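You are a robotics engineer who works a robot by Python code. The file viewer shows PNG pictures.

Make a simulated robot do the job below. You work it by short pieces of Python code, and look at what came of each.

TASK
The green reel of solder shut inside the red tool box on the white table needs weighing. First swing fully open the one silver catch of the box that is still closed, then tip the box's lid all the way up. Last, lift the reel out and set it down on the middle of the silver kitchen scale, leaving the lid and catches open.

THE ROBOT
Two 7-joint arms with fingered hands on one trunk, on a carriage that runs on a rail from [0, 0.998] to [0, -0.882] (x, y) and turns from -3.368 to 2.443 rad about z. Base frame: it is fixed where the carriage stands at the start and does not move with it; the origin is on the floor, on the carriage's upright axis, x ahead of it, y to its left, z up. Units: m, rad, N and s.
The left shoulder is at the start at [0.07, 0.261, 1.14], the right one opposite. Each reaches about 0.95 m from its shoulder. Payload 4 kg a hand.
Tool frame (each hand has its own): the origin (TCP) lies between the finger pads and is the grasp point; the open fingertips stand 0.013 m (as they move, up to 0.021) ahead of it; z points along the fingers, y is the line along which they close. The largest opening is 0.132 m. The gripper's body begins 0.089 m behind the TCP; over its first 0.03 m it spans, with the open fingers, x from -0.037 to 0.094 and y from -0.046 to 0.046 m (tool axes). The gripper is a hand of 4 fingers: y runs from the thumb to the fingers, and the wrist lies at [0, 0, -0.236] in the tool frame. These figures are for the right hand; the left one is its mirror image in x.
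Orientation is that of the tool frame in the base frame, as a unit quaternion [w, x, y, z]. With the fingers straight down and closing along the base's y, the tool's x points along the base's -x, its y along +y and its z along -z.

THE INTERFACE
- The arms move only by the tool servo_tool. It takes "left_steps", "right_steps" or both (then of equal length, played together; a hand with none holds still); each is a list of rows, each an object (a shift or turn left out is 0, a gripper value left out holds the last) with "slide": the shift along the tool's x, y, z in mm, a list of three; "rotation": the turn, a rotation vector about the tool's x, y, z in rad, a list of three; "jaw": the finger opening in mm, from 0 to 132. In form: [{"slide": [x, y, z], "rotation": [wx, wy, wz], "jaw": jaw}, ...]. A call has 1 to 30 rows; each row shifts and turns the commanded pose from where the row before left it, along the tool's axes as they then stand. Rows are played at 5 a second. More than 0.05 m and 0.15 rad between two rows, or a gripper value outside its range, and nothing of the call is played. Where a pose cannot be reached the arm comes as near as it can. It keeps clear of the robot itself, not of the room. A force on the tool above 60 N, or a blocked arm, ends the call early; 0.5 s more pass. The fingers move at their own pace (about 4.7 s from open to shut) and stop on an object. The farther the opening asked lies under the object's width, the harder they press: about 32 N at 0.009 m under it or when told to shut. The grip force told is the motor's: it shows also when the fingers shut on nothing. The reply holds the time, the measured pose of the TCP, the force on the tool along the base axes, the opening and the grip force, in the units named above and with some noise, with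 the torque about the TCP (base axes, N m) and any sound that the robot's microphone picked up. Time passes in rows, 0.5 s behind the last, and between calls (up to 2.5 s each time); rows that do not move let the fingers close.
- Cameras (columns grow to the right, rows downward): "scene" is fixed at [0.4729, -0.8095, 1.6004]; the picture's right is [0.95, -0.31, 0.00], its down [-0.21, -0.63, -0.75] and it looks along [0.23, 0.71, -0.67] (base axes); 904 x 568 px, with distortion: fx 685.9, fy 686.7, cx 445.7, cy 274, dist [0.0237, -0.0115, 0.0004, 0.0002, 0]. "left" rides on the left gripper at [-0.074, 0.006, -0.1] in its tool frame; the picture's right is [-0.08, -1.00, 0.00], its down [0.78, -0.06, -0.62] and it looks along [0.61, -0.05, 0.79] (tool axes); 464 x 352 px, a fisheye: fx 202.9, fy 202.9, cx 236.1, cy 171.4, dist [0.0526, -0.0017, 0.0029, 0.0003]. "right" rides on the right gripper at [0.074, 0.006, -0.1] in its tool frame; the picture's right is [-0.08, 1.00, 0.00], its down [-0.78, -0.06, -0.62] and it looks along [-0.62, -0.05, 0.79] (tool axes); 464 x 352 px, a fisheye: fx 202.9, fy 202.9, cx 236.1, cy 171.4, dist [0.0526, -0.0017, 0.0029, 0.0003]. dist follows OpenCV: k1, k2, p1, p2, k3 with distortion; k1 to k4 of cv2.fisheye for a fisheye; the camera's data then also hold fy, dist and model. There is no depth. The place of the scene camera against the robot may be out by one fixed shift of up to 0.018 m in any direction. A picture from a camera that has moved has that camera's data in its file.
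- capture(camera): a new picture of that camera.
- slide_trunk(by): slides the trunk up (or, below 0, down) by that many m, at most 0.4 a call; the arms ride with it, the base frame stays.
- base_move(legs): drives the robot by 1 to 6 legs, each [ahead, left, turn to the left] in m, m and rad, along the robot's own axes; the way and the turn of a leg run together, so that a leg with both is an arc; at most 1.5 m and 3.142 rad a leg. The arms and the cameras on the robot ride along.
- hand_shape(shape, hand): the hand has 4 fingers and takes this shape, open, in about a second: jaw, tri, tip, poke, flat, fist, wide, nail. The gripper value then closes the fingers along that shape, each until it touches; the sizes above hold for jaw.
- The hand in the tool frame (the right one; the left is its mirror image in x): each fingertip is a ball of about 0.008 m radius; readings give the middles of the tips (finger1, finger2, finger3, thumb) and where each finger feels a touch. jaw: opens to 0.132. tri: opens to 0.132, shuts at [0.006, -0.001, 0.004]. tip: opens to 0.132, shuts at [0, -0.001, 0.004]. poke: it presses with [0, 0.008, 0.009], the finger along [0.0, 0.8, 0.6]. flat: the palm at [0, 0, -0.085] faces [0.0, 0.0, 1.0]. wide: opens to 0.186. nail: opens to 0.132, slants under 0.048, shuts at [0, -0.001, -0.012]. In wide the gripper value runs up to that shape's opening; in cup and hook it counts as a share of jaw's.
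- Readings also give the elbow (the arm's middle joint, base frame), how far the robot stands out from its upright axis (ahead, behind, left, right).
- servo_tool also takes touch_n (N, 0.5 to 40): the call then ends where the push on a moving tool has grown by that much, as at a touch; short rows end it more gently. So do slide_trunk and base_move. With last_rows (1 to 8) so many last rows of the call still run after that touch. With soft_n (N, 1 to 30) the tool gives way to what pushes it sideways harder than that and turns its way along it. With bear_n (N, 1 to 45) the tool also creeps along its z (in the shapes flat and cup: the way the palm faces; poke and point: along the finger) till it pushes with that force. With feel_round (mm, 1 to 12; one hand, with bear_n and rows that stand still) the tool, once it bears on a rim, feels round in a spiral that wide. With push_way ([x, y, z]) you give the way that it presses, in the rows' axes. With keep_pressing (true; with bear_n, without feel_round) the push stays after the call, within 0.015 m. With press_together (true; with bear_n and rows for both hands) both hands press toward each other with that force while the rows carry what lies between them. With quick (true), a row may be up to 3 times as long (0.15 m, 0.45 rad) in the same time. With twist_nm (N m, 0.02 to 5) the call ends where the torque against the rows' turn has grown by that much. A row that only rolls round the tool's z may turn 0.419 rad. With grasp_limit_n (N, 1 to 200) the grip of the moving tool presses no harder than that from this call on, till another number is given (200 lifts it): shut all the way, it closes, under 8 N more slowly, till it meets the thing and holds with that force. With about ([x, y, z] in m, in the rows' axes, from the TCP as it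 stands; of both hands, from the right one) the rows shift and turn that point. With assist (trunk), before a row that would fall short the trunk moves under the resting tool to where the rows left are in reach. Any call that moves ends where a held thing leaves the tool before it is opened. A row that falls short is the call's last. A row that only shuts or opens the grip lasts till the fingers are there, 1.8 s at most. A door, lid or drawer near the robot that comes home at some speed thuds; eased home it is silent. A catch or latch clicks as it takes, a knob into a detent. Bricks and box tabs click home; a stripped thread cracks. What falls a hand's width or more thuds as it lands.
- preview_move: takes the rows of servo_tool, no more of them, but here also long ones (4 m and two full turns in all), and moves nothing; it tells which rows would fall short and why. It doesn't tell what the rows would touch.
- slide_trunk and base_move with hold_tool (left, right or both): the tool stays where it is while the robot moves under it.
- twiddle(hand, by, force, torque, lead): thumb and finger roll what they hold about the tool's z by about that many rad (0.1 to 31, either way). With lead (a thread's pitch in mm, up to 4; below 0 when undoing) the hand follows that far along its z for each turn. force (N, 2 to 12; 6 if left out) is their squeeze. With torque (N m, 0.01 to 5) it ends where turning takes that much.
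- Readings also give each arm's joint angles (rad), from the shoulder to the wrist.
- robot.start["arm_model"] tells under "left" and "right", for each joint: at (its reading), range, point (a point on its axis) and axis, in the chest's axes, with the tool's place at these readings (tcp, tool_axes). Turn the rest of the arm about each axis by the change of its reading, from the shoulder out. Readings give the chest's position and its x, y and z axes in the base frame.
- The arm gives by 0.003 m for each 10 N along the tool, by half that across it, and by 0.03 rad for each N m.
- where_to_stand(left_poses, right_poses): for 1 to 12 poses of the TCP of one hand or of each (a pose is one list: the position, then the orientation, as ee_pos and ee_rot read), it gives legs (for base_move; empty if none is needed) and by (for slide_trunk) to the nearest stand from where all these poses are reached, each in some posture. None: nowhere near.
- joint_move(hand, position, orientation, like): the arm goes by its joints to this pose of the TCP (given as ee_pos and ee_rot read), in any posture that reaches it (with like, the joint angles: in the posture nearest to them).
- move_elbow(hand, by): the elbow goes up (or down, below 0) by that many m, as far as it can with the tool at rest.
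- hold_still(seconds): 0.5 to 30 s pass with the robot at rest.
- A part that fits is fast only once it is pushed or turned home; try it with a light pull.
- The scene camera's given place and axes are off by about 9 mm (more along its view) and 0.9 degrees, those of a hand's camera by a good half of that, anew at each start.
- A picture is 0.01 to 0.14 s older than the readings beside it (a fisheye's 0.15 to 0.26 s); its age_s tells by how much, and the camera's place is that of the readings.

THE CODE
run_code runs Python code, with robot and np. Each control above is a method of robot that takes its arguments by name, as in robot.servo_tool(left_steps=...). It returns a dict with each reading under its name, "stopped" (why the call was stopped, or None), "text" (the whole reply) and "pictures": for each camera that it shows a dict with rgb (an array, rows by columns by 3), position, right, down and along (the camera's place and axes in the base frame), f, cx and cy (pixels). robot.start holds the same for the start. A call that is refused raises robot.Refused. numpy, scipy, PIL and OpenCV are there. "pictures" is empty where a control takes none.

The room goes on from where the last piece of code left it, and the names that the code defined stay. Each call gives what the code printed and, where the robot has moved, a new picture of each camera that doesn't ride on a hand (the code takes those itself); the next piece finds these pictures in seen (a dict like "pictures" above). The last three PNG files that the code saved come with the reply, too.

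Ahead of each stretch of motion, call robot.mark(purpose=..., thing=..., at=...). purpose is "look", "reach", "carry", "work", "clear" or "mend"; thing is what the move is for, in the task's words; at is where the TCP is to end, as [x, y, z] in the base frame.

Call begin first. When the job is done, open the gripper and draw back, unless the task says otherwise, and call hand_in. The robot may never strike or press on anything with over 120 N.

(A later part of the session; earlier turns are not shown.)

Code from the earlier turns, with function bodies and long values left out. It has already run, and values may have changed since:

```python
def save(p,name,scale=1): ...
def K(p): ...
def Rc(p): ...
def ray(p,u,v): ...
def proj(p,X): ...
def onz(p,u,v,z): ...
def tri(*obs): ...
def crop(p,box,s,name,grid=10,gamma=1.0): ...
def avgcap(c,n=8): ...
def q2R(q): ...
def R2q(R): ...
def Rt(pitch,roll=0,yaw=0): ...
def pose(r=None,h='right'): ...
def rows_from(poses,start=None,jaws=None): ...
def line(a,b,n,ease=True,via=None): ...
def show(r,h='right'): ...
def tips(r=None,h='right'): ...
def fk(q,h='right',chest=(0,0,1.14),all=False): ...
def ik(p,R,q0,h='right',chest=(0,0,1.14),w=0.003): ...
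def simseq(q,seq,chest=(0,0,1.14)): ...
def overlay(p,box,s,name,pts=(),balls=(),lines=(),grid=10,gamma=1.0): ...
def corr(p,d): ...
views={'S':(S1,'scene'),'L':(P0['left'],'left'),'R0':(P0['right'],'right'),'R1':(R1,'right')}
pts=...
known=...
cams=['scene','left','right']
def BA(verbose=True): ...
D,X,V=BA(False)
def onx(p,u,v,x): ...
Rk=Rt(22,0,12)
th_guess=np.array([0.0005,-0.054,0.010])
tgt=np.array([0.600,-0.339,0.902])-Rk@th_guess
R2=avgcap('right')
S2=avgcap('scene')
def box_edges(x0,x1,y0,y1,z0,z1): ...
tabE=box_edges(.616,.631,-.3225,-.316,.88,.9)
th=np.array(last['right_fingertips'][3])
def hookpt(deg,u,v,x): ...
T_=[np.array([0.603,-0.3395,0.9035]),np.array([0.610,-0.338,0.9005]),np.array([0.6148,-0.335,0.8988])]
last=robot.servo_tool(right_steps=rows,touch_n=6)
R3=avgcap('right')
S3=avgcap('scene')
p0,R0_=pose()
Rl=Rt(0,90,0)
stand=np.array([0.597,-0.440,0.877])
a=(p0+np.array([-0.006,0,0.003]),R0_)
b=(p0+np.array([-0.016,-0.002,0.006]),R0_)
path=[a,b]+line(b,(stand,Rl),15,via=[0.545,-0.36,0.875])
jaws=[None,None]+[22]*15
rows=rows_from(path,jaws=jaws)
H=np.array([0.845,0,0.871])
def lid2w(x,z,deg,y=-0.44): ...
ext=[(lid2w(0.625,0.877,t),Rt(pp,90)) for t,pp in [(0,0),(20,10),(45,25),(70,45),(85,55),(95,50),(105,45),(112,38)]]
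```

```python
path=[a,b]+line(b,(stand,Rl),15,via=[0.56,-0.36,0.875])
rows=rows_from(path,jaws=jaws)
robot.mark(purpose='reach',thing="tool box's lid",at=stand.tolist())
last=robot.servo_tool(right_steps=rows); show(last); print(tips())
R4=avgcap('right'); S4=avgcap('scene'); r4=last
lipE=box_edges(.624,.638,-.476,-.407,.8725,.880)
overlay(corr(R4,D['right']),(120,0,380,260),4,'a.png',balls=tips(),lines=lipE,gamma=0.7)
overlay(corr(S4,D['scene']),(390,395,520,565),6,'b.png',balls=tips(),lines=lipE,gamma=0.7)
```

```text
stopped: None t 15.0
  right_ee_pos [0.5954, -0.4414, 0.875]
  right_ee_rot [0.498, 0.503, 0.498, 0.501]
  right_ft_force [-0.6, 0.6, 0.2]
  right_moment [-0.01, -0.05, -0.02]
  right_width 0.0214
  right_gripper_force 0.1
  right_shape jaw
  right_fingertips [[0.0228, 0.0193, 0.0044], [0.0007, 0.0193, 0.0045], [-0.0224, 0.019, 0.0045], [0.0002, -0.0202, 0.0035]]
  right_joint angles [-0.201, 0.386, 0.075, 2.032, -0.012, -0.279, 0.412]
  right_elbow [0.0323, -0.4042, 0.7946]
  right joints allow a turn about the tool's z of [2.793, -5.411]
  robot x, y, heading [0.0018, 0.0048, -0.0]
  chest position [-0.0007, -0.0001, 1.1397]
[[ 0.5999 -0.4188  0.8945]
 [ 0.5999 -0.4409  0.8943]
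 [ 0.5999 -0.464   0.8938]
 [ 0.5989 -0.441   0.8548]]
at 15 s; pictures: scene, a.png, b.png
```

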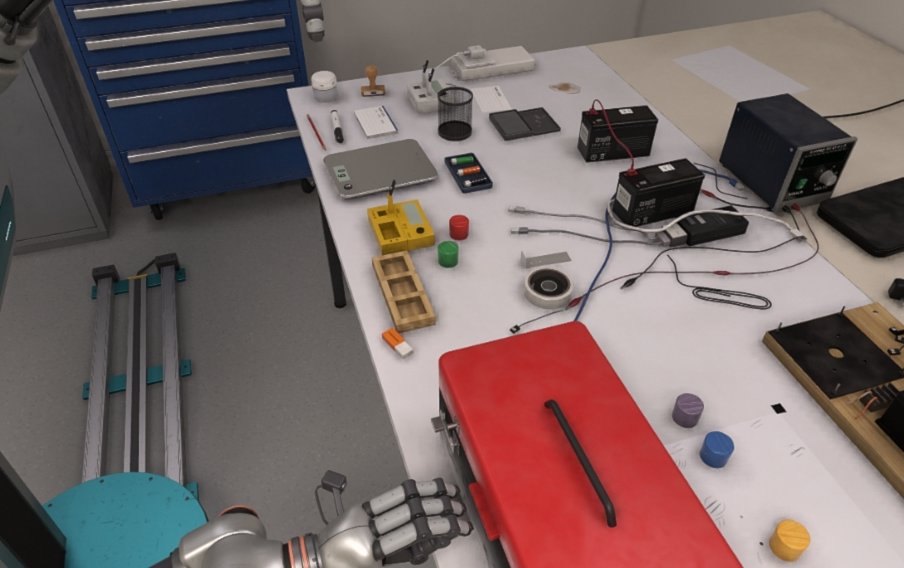

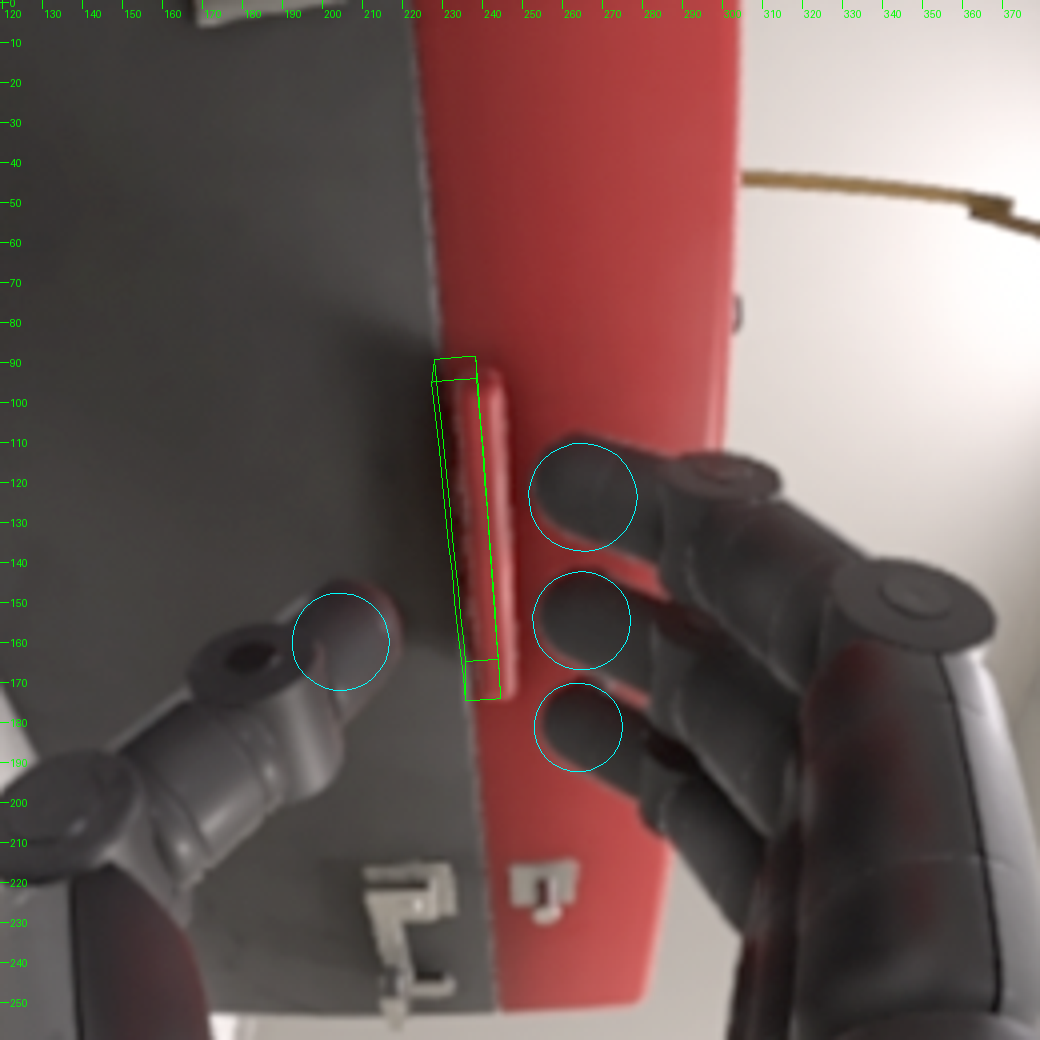

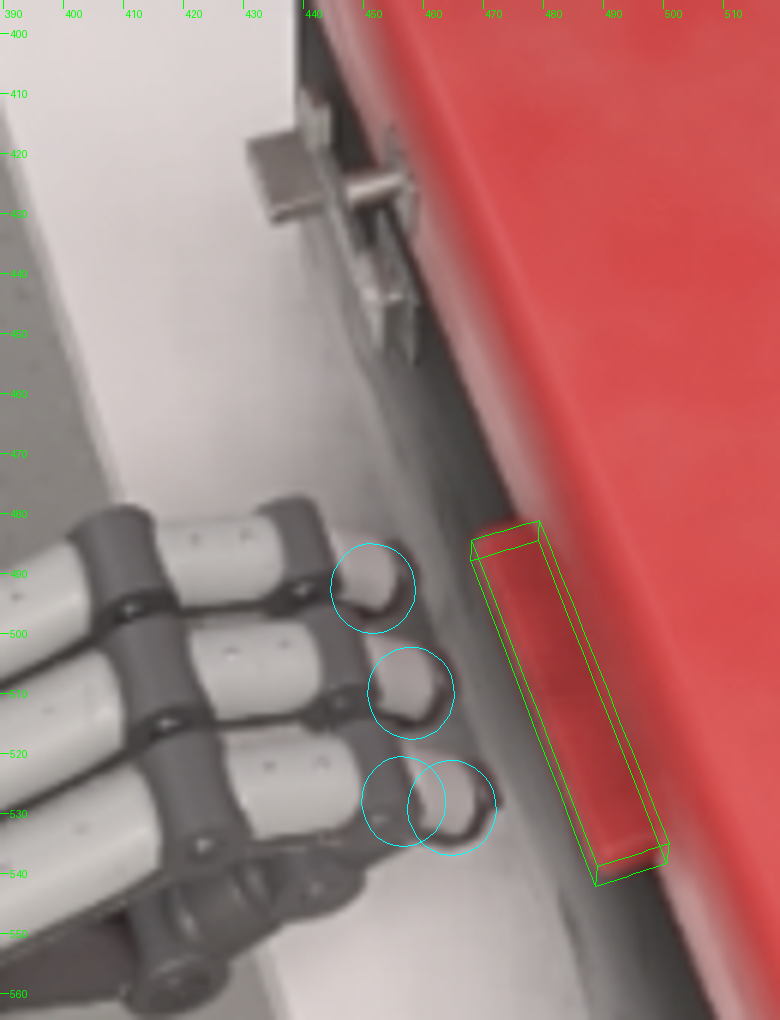

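```python
views['R2']=(R2,'right'); views['R4']=(R4,'right')
pts['pinL']['R2']=(173,132.7); pts['pivot']['R2']=(168.7,85.7); pts['tabtop']['R2']=(184.7,148.3)
pts['pinR']['R4']=(255.8,228.2); pts['lipL']['R4']=(238.7,97); pts['lipR']['R4']=(243.7,172); pts['seamR']['R4']=(243.7,252.3)
t4=tips(r4)
known+=[('R4',t4[0],(265.3,121.3),1.2),('R4',t4[1],(265.3,153.5),1.2),('R4',t4[2],(264.7,181),1.2),('S',t4[0],(451.3,491.3),1.2),('S',t4[1],(457.7,508.7),1.2),('S',t4[2],(464.7,528),1.2)]
D,X,V=BA(False)
for c in cams: print(c,(D[c][:3]*1000).round(1),np.degrees(D[c][3:]).round(2))
for n in ['pinL','tabtop','pivot','lipL','lipR','seamL','seamR','pinR','sq']: print(n,X[n])
th=np.array(last['right_fingertips'][3])
def lidpose(deg,pitch,Tx,Tz=0.8655,y=-0.441):
    R_=Rt(pitch,90); return (lid2w(Tx,Tz,deg,y)-R_@th,R_)
path=[lidpose(0,0,x,z) for x,z in [(0.604,.857),(.609,.859),(.614,.860),(.6185,.861),(.6225,.861),(.625,.862)]]+[lidpose(t,0,.6255) for t in (0,1,2.2,3.4,4.6,5.8,7)]
robot.mark(purpose='work',thing="tool box's lid",at=path[-1][0].tolist())
last=robot.servo_tool(right_steps=rows_from(path),touch_n=9); show(last); print(tips()); print(path[-1][0])
R5=avgcap('right'); S5=avgcap('scene'); r5=last
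overlay(corr(R5,D['right']),(120,0,380,260),4,'a.png',balls=tips(),gamma=0.7)
overlay(corr(S5,D['scene']),(390,375,520,565),6,'b.png',balls=tips(),gamma=0.7)
```

```text
scene [-5.  -3.2  0.7] [-0.68 -0.24 -0.02]
left [-0.6 -3.6 -7.5] [-0.46  0.18  0.14]
right [-1.2  2.7 -3.3] [-0.3   0.21 -0.  ]
pinL [ 0.6239 -0.3298  0.8881]
tabtop [ 0.6162 -0.321   0.901 ]
pivot [ 0.6278 -0.3302  0.8499]
lipL [ 0.6251 -0.4096  0.879 ]
lipR [ 0.6255 -0.4752  0.8785]
seamL [ 0.6377 -0.2466  0.8719]
seamR [ 0.6385 -0.6362  0.8699]
pinR [ 0.6253 -0.5564  0.8874]
sq [ 1.1414 -0.3591  0.7465]
stopped: None t 18.0
  right_ee_pos [0.6242, -0.4413, 0.9118]
  right_ee_rot [0.498, 0.503, 0.5, 0.499]
  right_ft_force [-0.8, 0.1, -1.6]
  right_moment [-0.02, 0.0, -0.01]
  right_width 0.0222
  right_gripper_force 0.0
  right_shape jaw
  right_fingertips [[0.0228, 0.0193, 0.0044], [0.0007, 0.0193, 0.0045], [-0.0224, 0.019, 0.0045], [0.0002, -0.0202, 0.0035]]
  right_touch [None, None, None, [0.0001, -0.0114, 0.003]]
  right_joint angles [-0.093, 0.438, 0.044, 2.035, 0.01, -0.387, 0.435]
  right_elbow [0.0687, -0.4184, 0.7997]
  right joints allow a turn about the tool's z of [2.618, -5.411]
  robot x, y, heading [0.0018, 0.0048, -0.0]
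  chest position [-0.0006, -0.0003, 1.1397]
[[ 0.6288 -0.4186  0.9312]
 [ 0.6288 -0.4407  0.9311]
 [ 0.6288 -0.4638  0.9307]
 [ 0.6276 -0.441   0.8916]]
[ 0.623  -0.4412  0.9125]
at 18 s; pictures: scene, a.png, b.png
```

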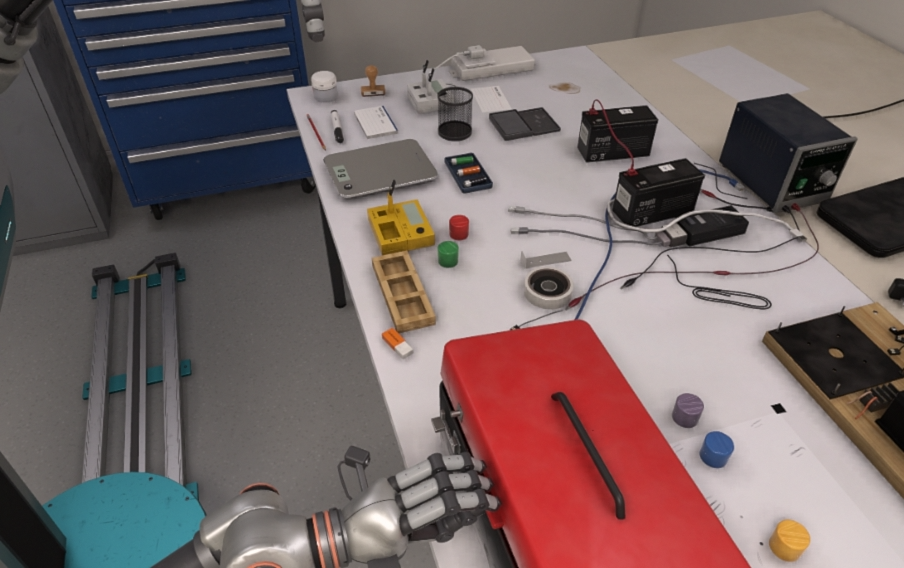

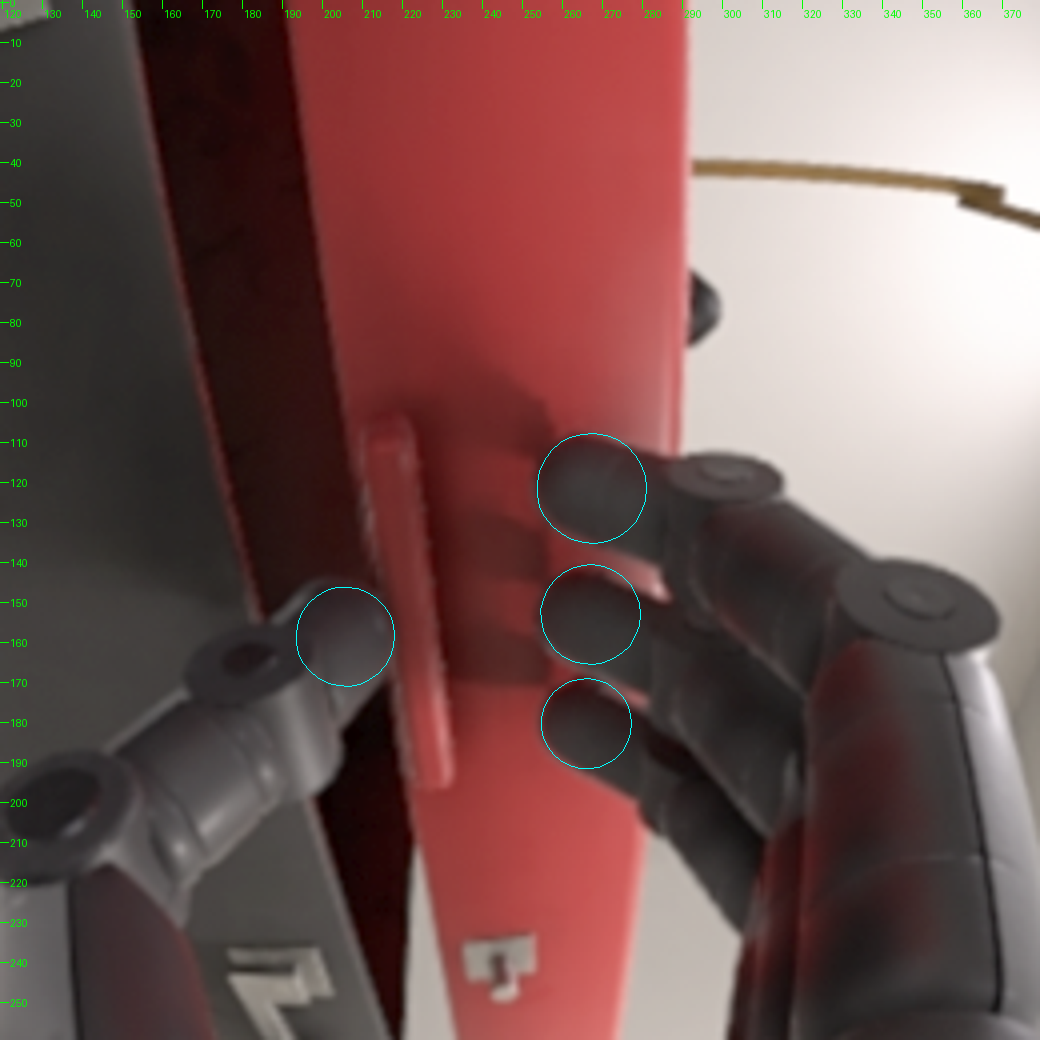

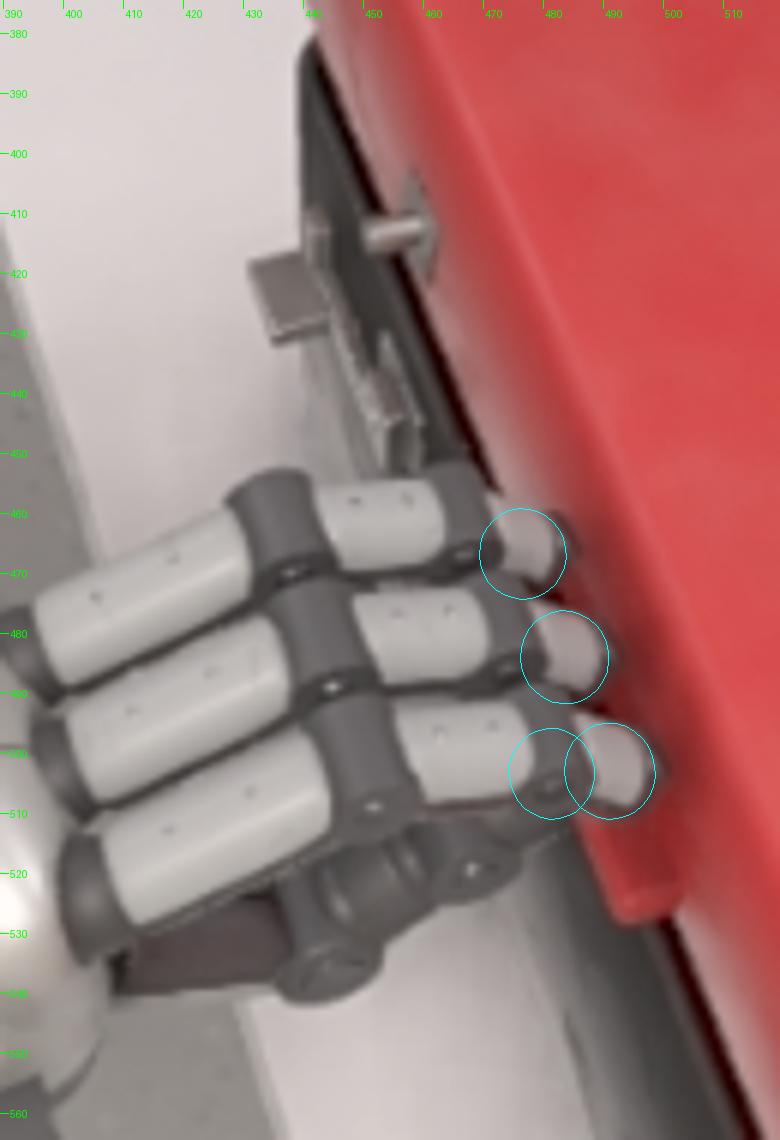

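```python
H=np.array([0.844,0,0.871])
path=[]
for s in np.arange(1,15)/14:
    t=7+48*(0.5*s+0.5*(3*s*s-2*s**3)); k=np.clip((t-7)/16,0,1)
    path.append(lidpose(t,t-(7+9*k),0.6265+0.0062*k))
rows=rows_from(path); print(robot.preview_move(right_steps=rows)['text'])
robot.mark(purpose='work',thing="tool box's lid",at=path[-1][0].tolist())
last=robot.servo_tool(right_steps=rows); show(last); print(tips()); print(path[-1][0])
R6=avgcap('right'); S6=avgcap('scene'); r6=last; L6=avgcap('left')
overlay(corr(R6,D['right']),(0,0,400,330),3,'a.png',balls=tips(),gamma=0.6,grid=20)
overlay(corr(S6,D['scene']),(420,210,800,568),3,'b.png',balls=tips(),gamma=0.7,grid=20,pts=[lid2w(X['pinL'][0],X['pinL'][2],55,X['pinL'][1])])
crop(L6,(310,0,464,110),7,'c.png',gamma=0.7)
```

```text
every row is in reach
right fingertips at the last pose, as now bent (base frame): [[0.744, -0.417, 1.072], [0.744, -0.44, 1.072], [0.744, -0.463, 1.072], [0.718, -0.44, 1.043]]
stopped: None t 21.3
  right_ee_pos [0.7297, -0.4397, 1.0603]
  right_ee_rot [0.306, 0.636, 0.641, 0.303]
  right_ft_force [0.2, 1.1, 0.0]
  right_moment [0.0, 0.01, 0.03]
  right_width 0.023
  right_gripper_force 0.1
  right_shape jaw
  right_fingertips [[0.0228, 0.0193, 0.0044], [0.0007, 0.0193, 0.0045], [-0.0224, 0.019, 0.0045], [0.0, -0.0208, 0.0022]]
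  right_touch [None, None, None, [-0.0003, -0.0138, 0.0079]]
  right_joint angles [0.876, 0.791, -0.412, 1.85, 0.705, -1.478, 0.482]
  right_elbow [0.2964, -0.5193, 0.9876]
  right joints allow a turn about the tool's z of [4.014, -3.84]
  robot x, y, heading [0.0018, 0.0048, -0.0]
  chest position [0.0004, -0.0005, 1.1388]
[[ 0.7452 -0.4167  1.0724]
 [ 0.7453 -0.4388  1.0725]
 [ 0.7453 -0.4619  1.0724]
 [ 0.7183 -0.4399  1.0428]]
[ 0.7283 -0.4412  1.0588]
at 21 s; pictures: scene, a.png, b.png, c.png
```

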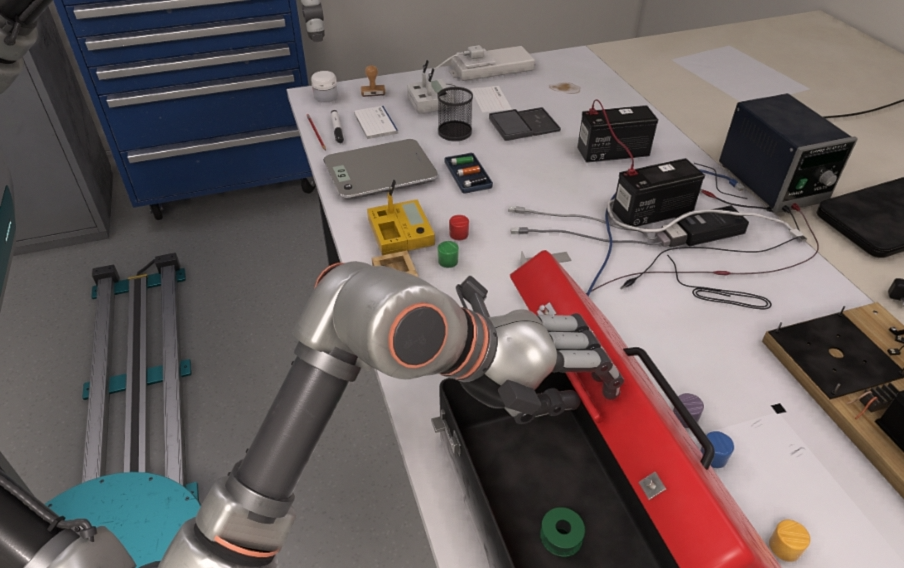

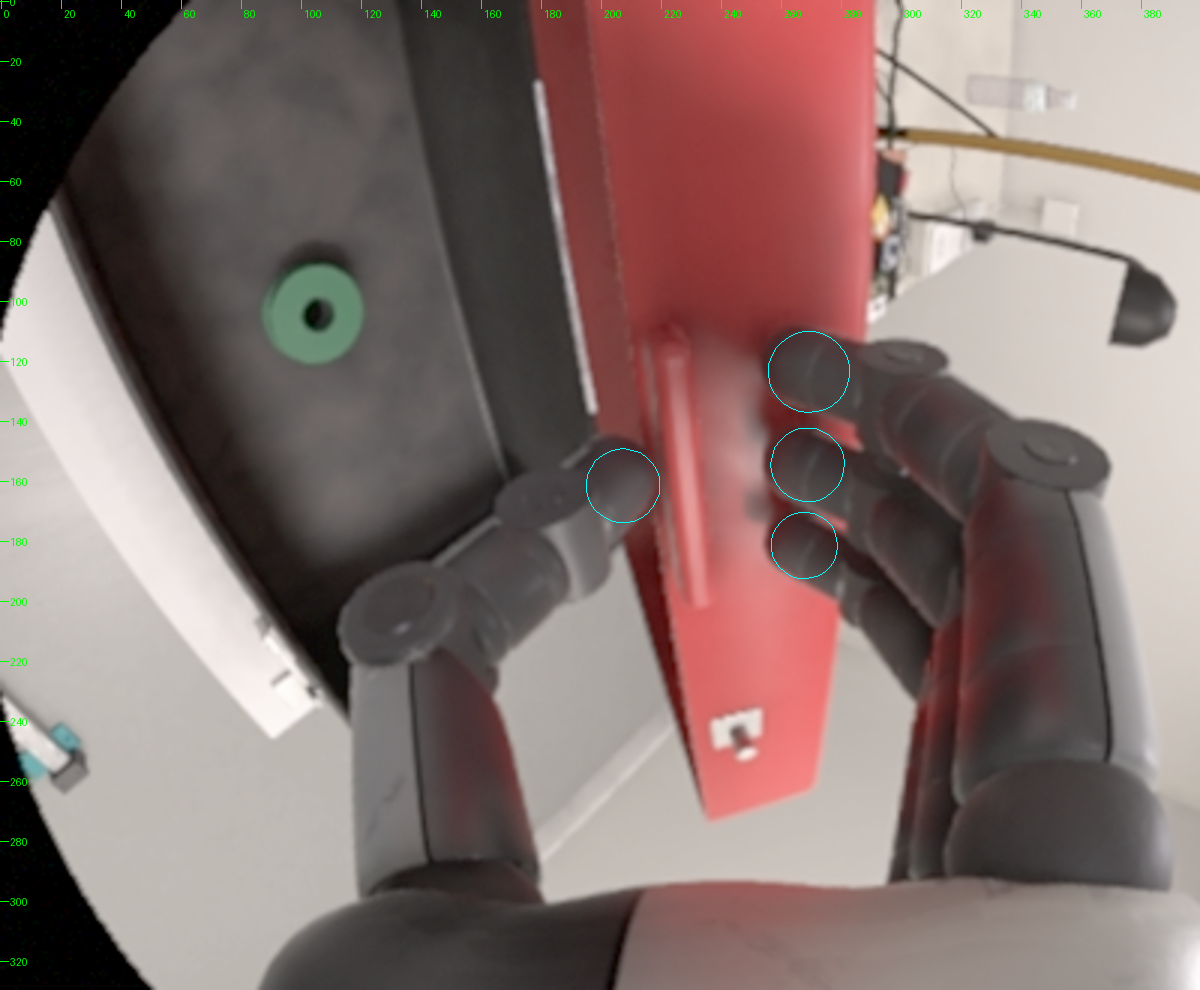

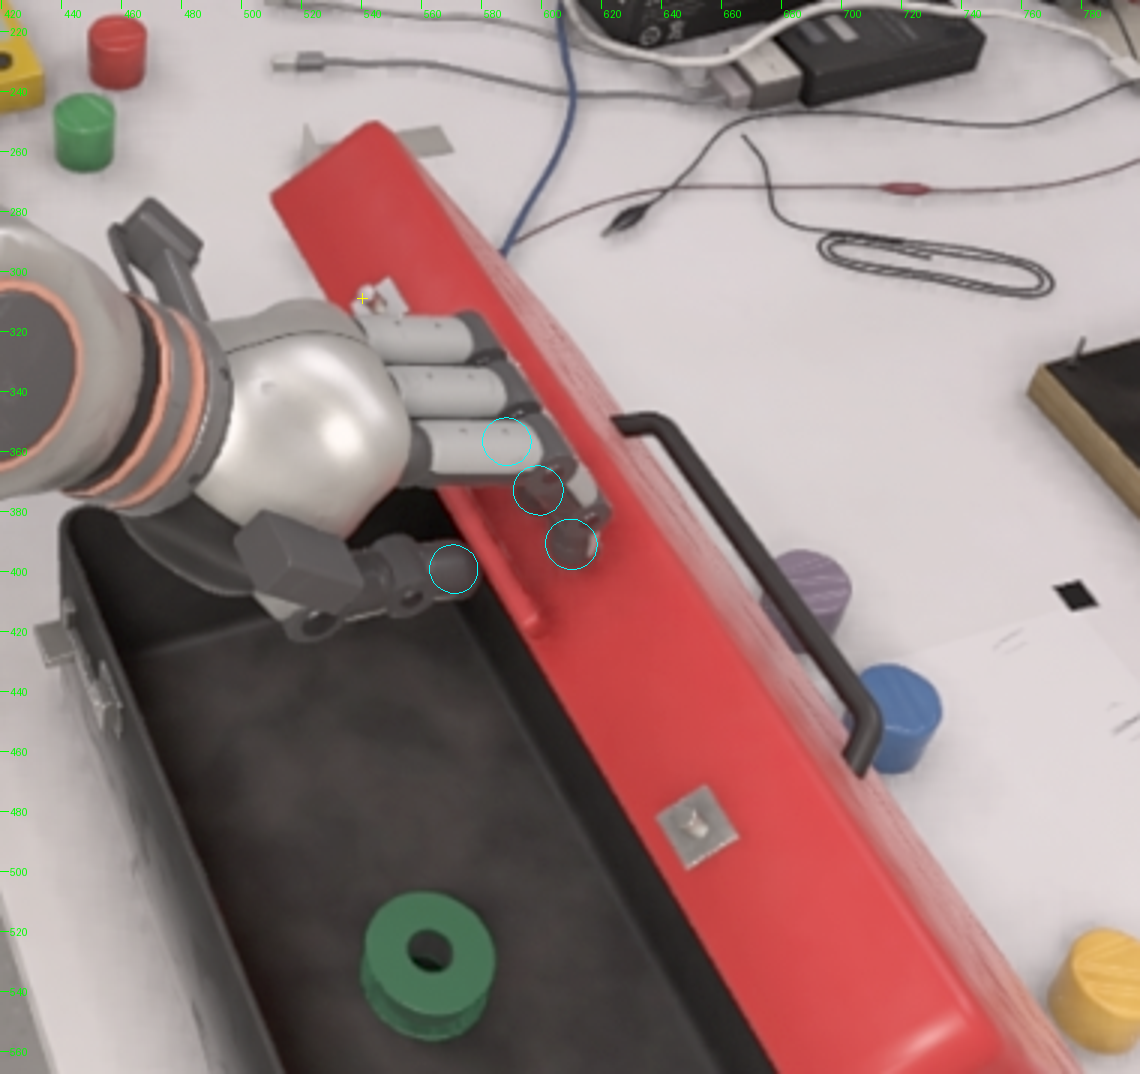

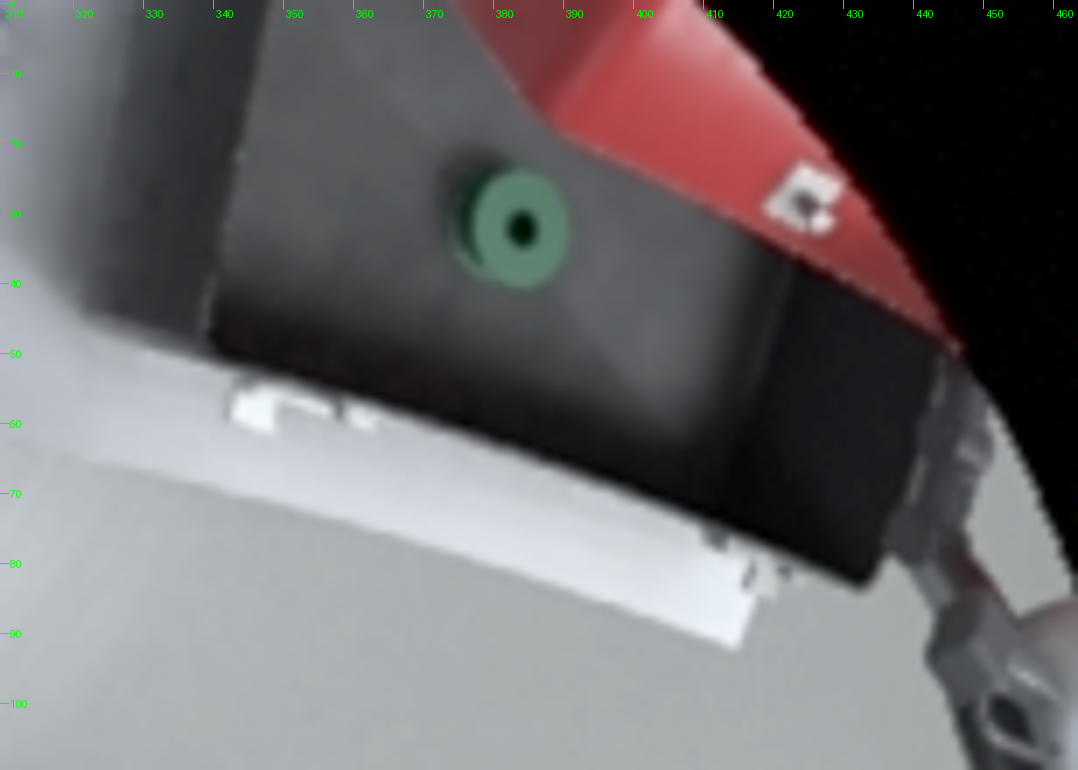

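```python
views['R6']=(R6,'right')
pts['reel']={'S':(563,526.5),'R6':(105.8,104.3),'L':(384.1,32.3)}
pts['pinR55']={'S':(651,482.5),'R6':(248,250.3)}
pts['pinL55']={'S':(541,307),'L':(426.8,30.8)}
pts['lipR55']={'S':(597,417.5),'R6':(232.7,199.3)}
pts['tcornR']['R6']=(90.5,245.7)
t6=tips(r6); known+=[('S',t6[2],(609.8,390.3),1.2),('S',t6[3],(570.5,399),1.2)]
D,X,V=BA(False)
for c in cams: print(c,(D[c][:3]*1000).round(1),np.degrees(D[c][3:]).round(2))
for n in ['pinL','pinR','pinL55','pinR55','lipR','lipR55','reel','tcornR','btn','disp']: print(n,X[n],{v:(proj(V[v],X[n])[0]-uv).round(1).tolist() for v,uv in pts[n].items()})
def w2lid(P_,deg):
    a=np.radians(deg); dx,dz=P_[0]-H[0],P_[2]-H[2]
    return np.array([H[0]+dx*np.cos(a)-dz*np.sin(a),H[2]+dx*np.sin(a)+dz*np.cos(a)])
for n in ['pinL','pinR','lipR']:
    a,b=(X[n]-H)[[0,2]],(X[n+'55']-H)[[0,2]]
    print(n,np.linalg.norm(a),np.linalg.norm(b),np.degrees(np.arctan2(b[1],-b[0])-np.arctan2(a[1],-a[0])))
print('hinge',onz(V['R6'],179,27,0.871),onz(V['R6'],197,137,0.871))
print([w2lid(t,55.3) for t in t6])
crop(S6,(530,495,600,568),12,'a.png',grid=5,gamma=0.6)
```

```text
scene [-4.3 -0.   3.7] [-0.52 -0.3   0.04]
left [-0.2 -3.6 -8. ] [-0.44  0.08  0.03]
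right [-1.2  2.5 -2.9] [-0.31  0.3  -0.04]
pinL [ 0.6236 -0.3295  0.8881] {'S': [-0.2, -0.2], 'R1': [-0.2, 0.7], 'R2': [0.0, -0.6]}
pinR [ 0.6253 -0.5555  0.8877] {'R0': [-0.2, -1.2], 'R1': [-0.4, 0.6], 'R4': [-0.3, -1.0]}
pinL55 [ 0.7319 -0.3297  1.0628] {'S': [-0.1, 0.1], 'L': [0.1, -0.2]}
pinR55 [ 0.7352 -0.5555  1.0616] {'S': [-0.5, 0.4], 'R6': [1.6, -0.3]}
lipR [ 0.6252 -0.4746  0.8787] {'S': [0.2, -0.0], 'R1': [-0.5, -0.0], 'R0': [1.2, 0.0], 'L': [0.1, 0.5], 'R4': [-0.1, -0.2]}
lipR55 [ 0.7266 -0.4752  1.0541] {'S': [0.0, -0.0], 'R6': [-0.0, 0.0]}
reel [ 0.7402 -0.4413  0.7744] {'S': [-0.3, -0.1], 'R6': [0.3, 0.5], 'L': [-0.5, -0.6]}
tcornR [ 0.5781 -0.6991  0.744 ] {'R0': [0.3, -0.5], 'L': [-0.1, -0.4], 'R6': [0.4, 0.3]}
btn [0.6376 0.3908 0.7648] {'S': [0.0, 0.2], 'L': [-0.1, 0.1], 'R0': [0.2, 0.3]}
disp [0.6347 0.4438 0.7654] {'S': [-0.2, -0.0], 'L': [-0.0, -0.1], 'R0': [-0.3, 0.2]}
pinL 0.22105602937436925 0.22220786746087656 55.251444026105425
pinR 0.21936308031761187 0.21950129225525813 55.910915933324176
lipR 0.21898028015219018 0.217511945091628 55.308206194130456
hinge [ 0.8441 -0.3481  0.871 ] [ 0.8432 -0.5298  0.871 ]
[array([0.6222, 0.9044]), array([0.6222, 0.9046]), array([0.6222, 0.9045]), array([0.6312, 0.8654])]
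at 21 s; pictures: a.png
```

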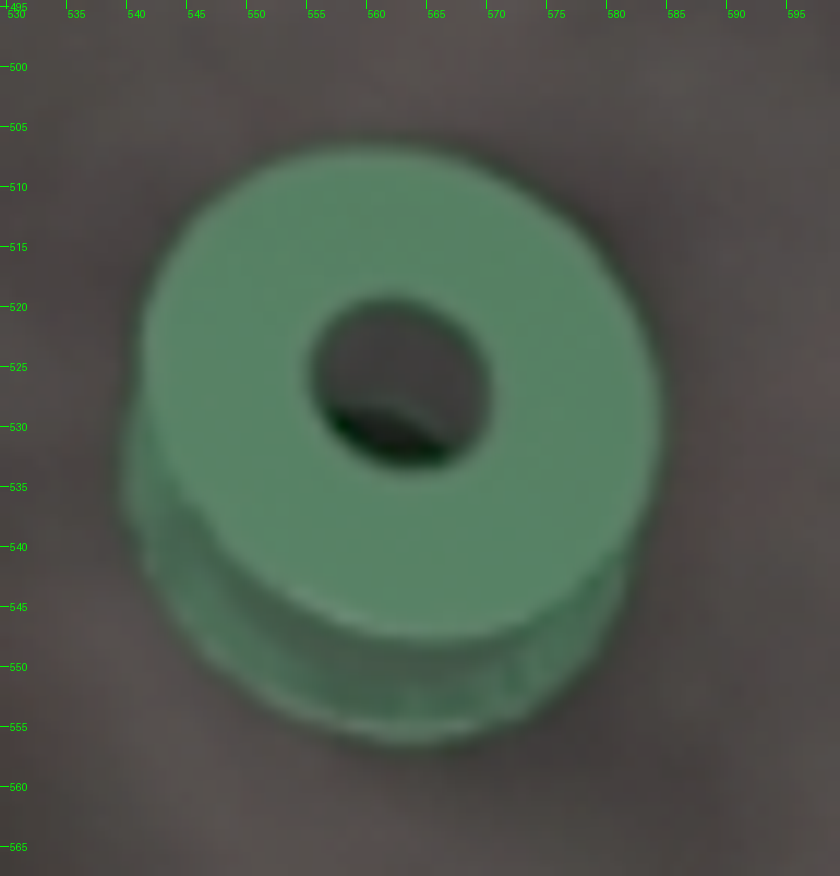

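```python
def lidposeF(deg,pitch,w,Fx,Fz,y=-0.440):
    R_=Rt(pitch,90); return (lid2w(Fx,Fz,deg,y)-R_@np.array([0,w/2+0.0083,0.0045]),R_)
path=[];jaws=[]
for s in np.arange(1,12)/11:
    e=0.5*s+0.5*(3*s*s-2*s**3); t=55.3+(85-55.3)*e; k=min(1,s*2)
    w=0.022-0.005*k
    path.append(lidposeF(t,39+19*e,w,0.6222+0.0033*k,0.9045-0.005*k-0.004*e)); jaws.append(17)
for (p,R_) in path[-1:]: print(p,w2lid(p+R_@np.array([0,-0.0183,0.003]),85))
ext=[lidposeF(t,pp,0.02,0.626,0.891) for t,pp in [(90,56),(95,52),(100,49),(105,45),(110,41),(115,37),(120,33)]]
print(robot.preview_move(right_steps=rows_from(path+ext))['text'])
rows=rows_from(path,jaws=jaws)
if 'every row' in robot.preview_move(right_steps=rows)['text']:
    robot.mark(purpose='work',thing="tool box's lid",at=path[-1][0].tolist())
    last=robot.servo_tool(right_steps=rows); show(last); print(tips()); print(path[-1][0]); print(last['text'].split('chest axes')[1])
    R7=avgcap('right'); S7=avgcap('scene'); r7=last
    overlay(corr(R7,D['right']),(0,0,400,330),3,'a.png',balls=tips(),gamma=0.6,grid=20)
    overlay(corr(S7,D['scene']),(520,190,900,568),3,'b.png',balls=tips(),gamma=0.7,grid=20,pts=[lid2w(X['pinR'][0],X['pinR'][2],85,X['pinR'][1])])
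```

```text
[ 0.8327 -0.44    1.0857] [0.6401 0.8635]
every row is in reach
right fingertips at the last pose, as now bent (base frame): [[0.97, -0.418, 1.051], [0.97, -0.441, 1.051], [0.97, -0.464, 1.051], [0.946, -0.44, 1.018]]
stopped: None t 23.8
  right_ee_pos [0.8299, -0.4399, 1.0865]
  right_ee_rot [0.196, 0.681, 0.678, 0.196]
  right_ft_force [0.6, -0.8, 2.0]
  right_moment [0.02, -0.02, -0.03]
  right_width 0.0161
  right_gripper_force 0.0
  right_shape jaw
  right_fingertips [[0.0221, 0.0166, 0.0053], [0.0001, 0.0173, 0.005], [-0.023, 0.0171, 0.0045], [0.0001, -0.0178, 0.0038]]
  right_touch [[0.0231, 0.0136, 0.0106], [0.0001, 0.0134, 0.0113], [-0.0231, 0.0147, 0.0089], None]
  right_joint angles [1.431, 0.49, -0.672, 0.981, 0.794, -1.592, 0.199]
  right_elbow [0.4055, -0.4184, 1.1156]
  right joints allow a turn about the tool's z of [3.142, -3.316]
  robot x, y, heading [0.0018, 0.0048, -0.0]
  chest position [0.0004, -0.0002, 1.1388]
[[ 0.8469 -0.4179  1.0909]
 [ 0.8472 -0.4399  1.0915]
 [ 0.8467 -0.463   1.0918]
 [ 0.8169 -0.4397  1.0738]]
[ 0.8327 -0.44    1.0857]
: [[1.0, -0.0001, 0.0], [0.0001, 1.0, -0.0003], [0.0, 0.0003, 1.0]]
at 24 s; pictures: scene, a.png, b.png
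```

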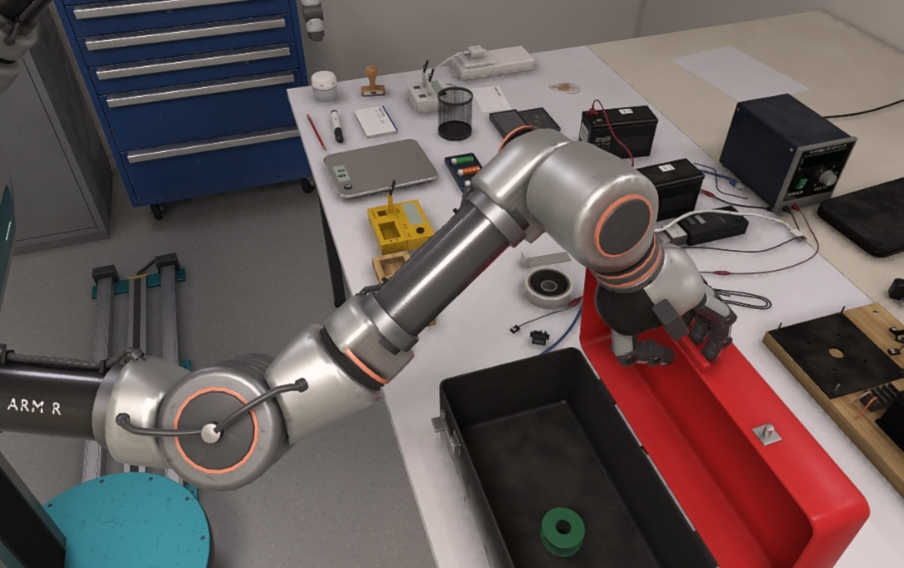

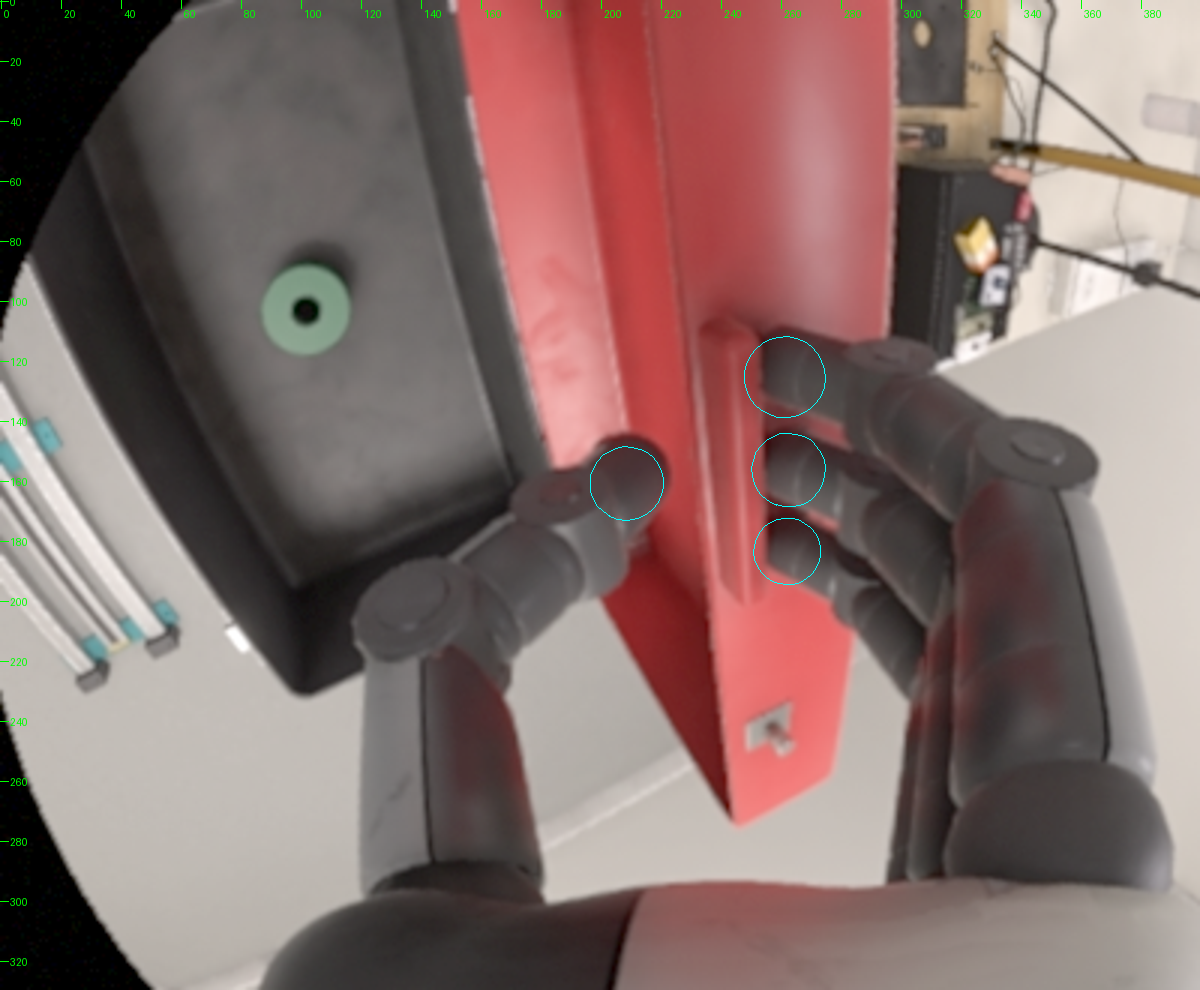

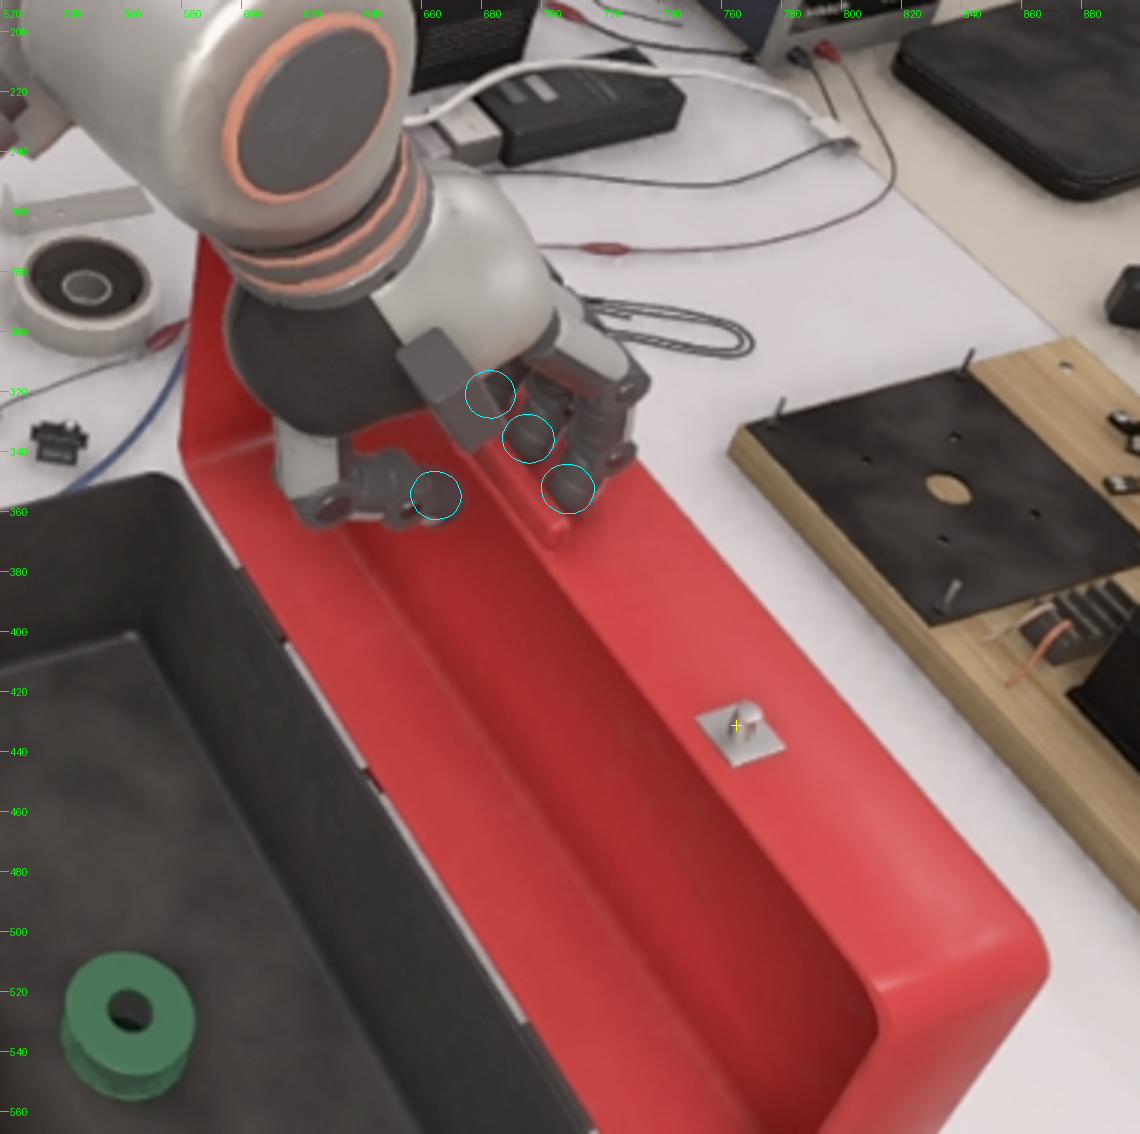

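```python
V7=corr(R7,D['right']); Sx=corr(S7,D['scene'])
print('pin',tri((Sx,769.3,427.5),(V7,262,248.5)))
print('lip',tri((Sx,704,364.5),(V7,248.7,198)))
print('reel',tri((Sx,563,526.5),(V7,101.7,103)))
def ony(p,u,v,y):
    o,d=ray(p,u,v); return o+d*(y-o[1])/d[1]
print('pin on y',ony(Sx,769.3,427.5,-0.5555),ony(V7,262,248.5,-0.5555),'pred',lid2w(0.6245,0.888,85))
print('lip on y',ony(Sx,704,364.5,-0.4748),ony(V7,248.7,198,-0.4748),'pred',lid2w(0.6252,0.8787,85))
print('55: pin on y',ony(Sx,651,482.5,-0.5555),ony(V['R6'],248,250.3,-0.5555))
lipE=[[lid2w(x,z,85.3,y) for x,y,z in l] for l in box_edges(.6235,.638,-.476,-.407,.875,.883)]
overlay(Sx,(650,305,800,455),7,'a.png',balls=tips(),gamma=0.7,lines=lipE)
overlay(V7,(190,90,320,280),6,'b.png',balls=tips(),gamma=0.7,lines=lipE)
crop(S7,(670,320,740,385),14,'c.png',gamma=0.7,grid=5)
```

```text
pin (array([ 0.847 , -0.5539,  1.0925]), [0.0008, 0.0008])
lip (array([ 0.8357, -0.4731,  1.0896]), [0.0004, 0.0004])
reel (array([ 0.7404, -0.4414,  0.7743]), [0.0001, 0.0001])
pin on y [ 0.844  -0.5555  1.0952] [ 0.8482 -0.5555  1.0923] pred [ 0.8418 -0.44    1.0911]
lip on y [ 0.8335 -0.4748  1.092 ] [ 0.837  -0.4748  1.0884] pred [ 0.8326 -0.44    1.0896]
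55: pin on y [ 0.7355 -0.5555  1.0621] [ 0.7339 -0.5555  1.0605]
at 24 s; pictures: a.png, b.png, c.png
```

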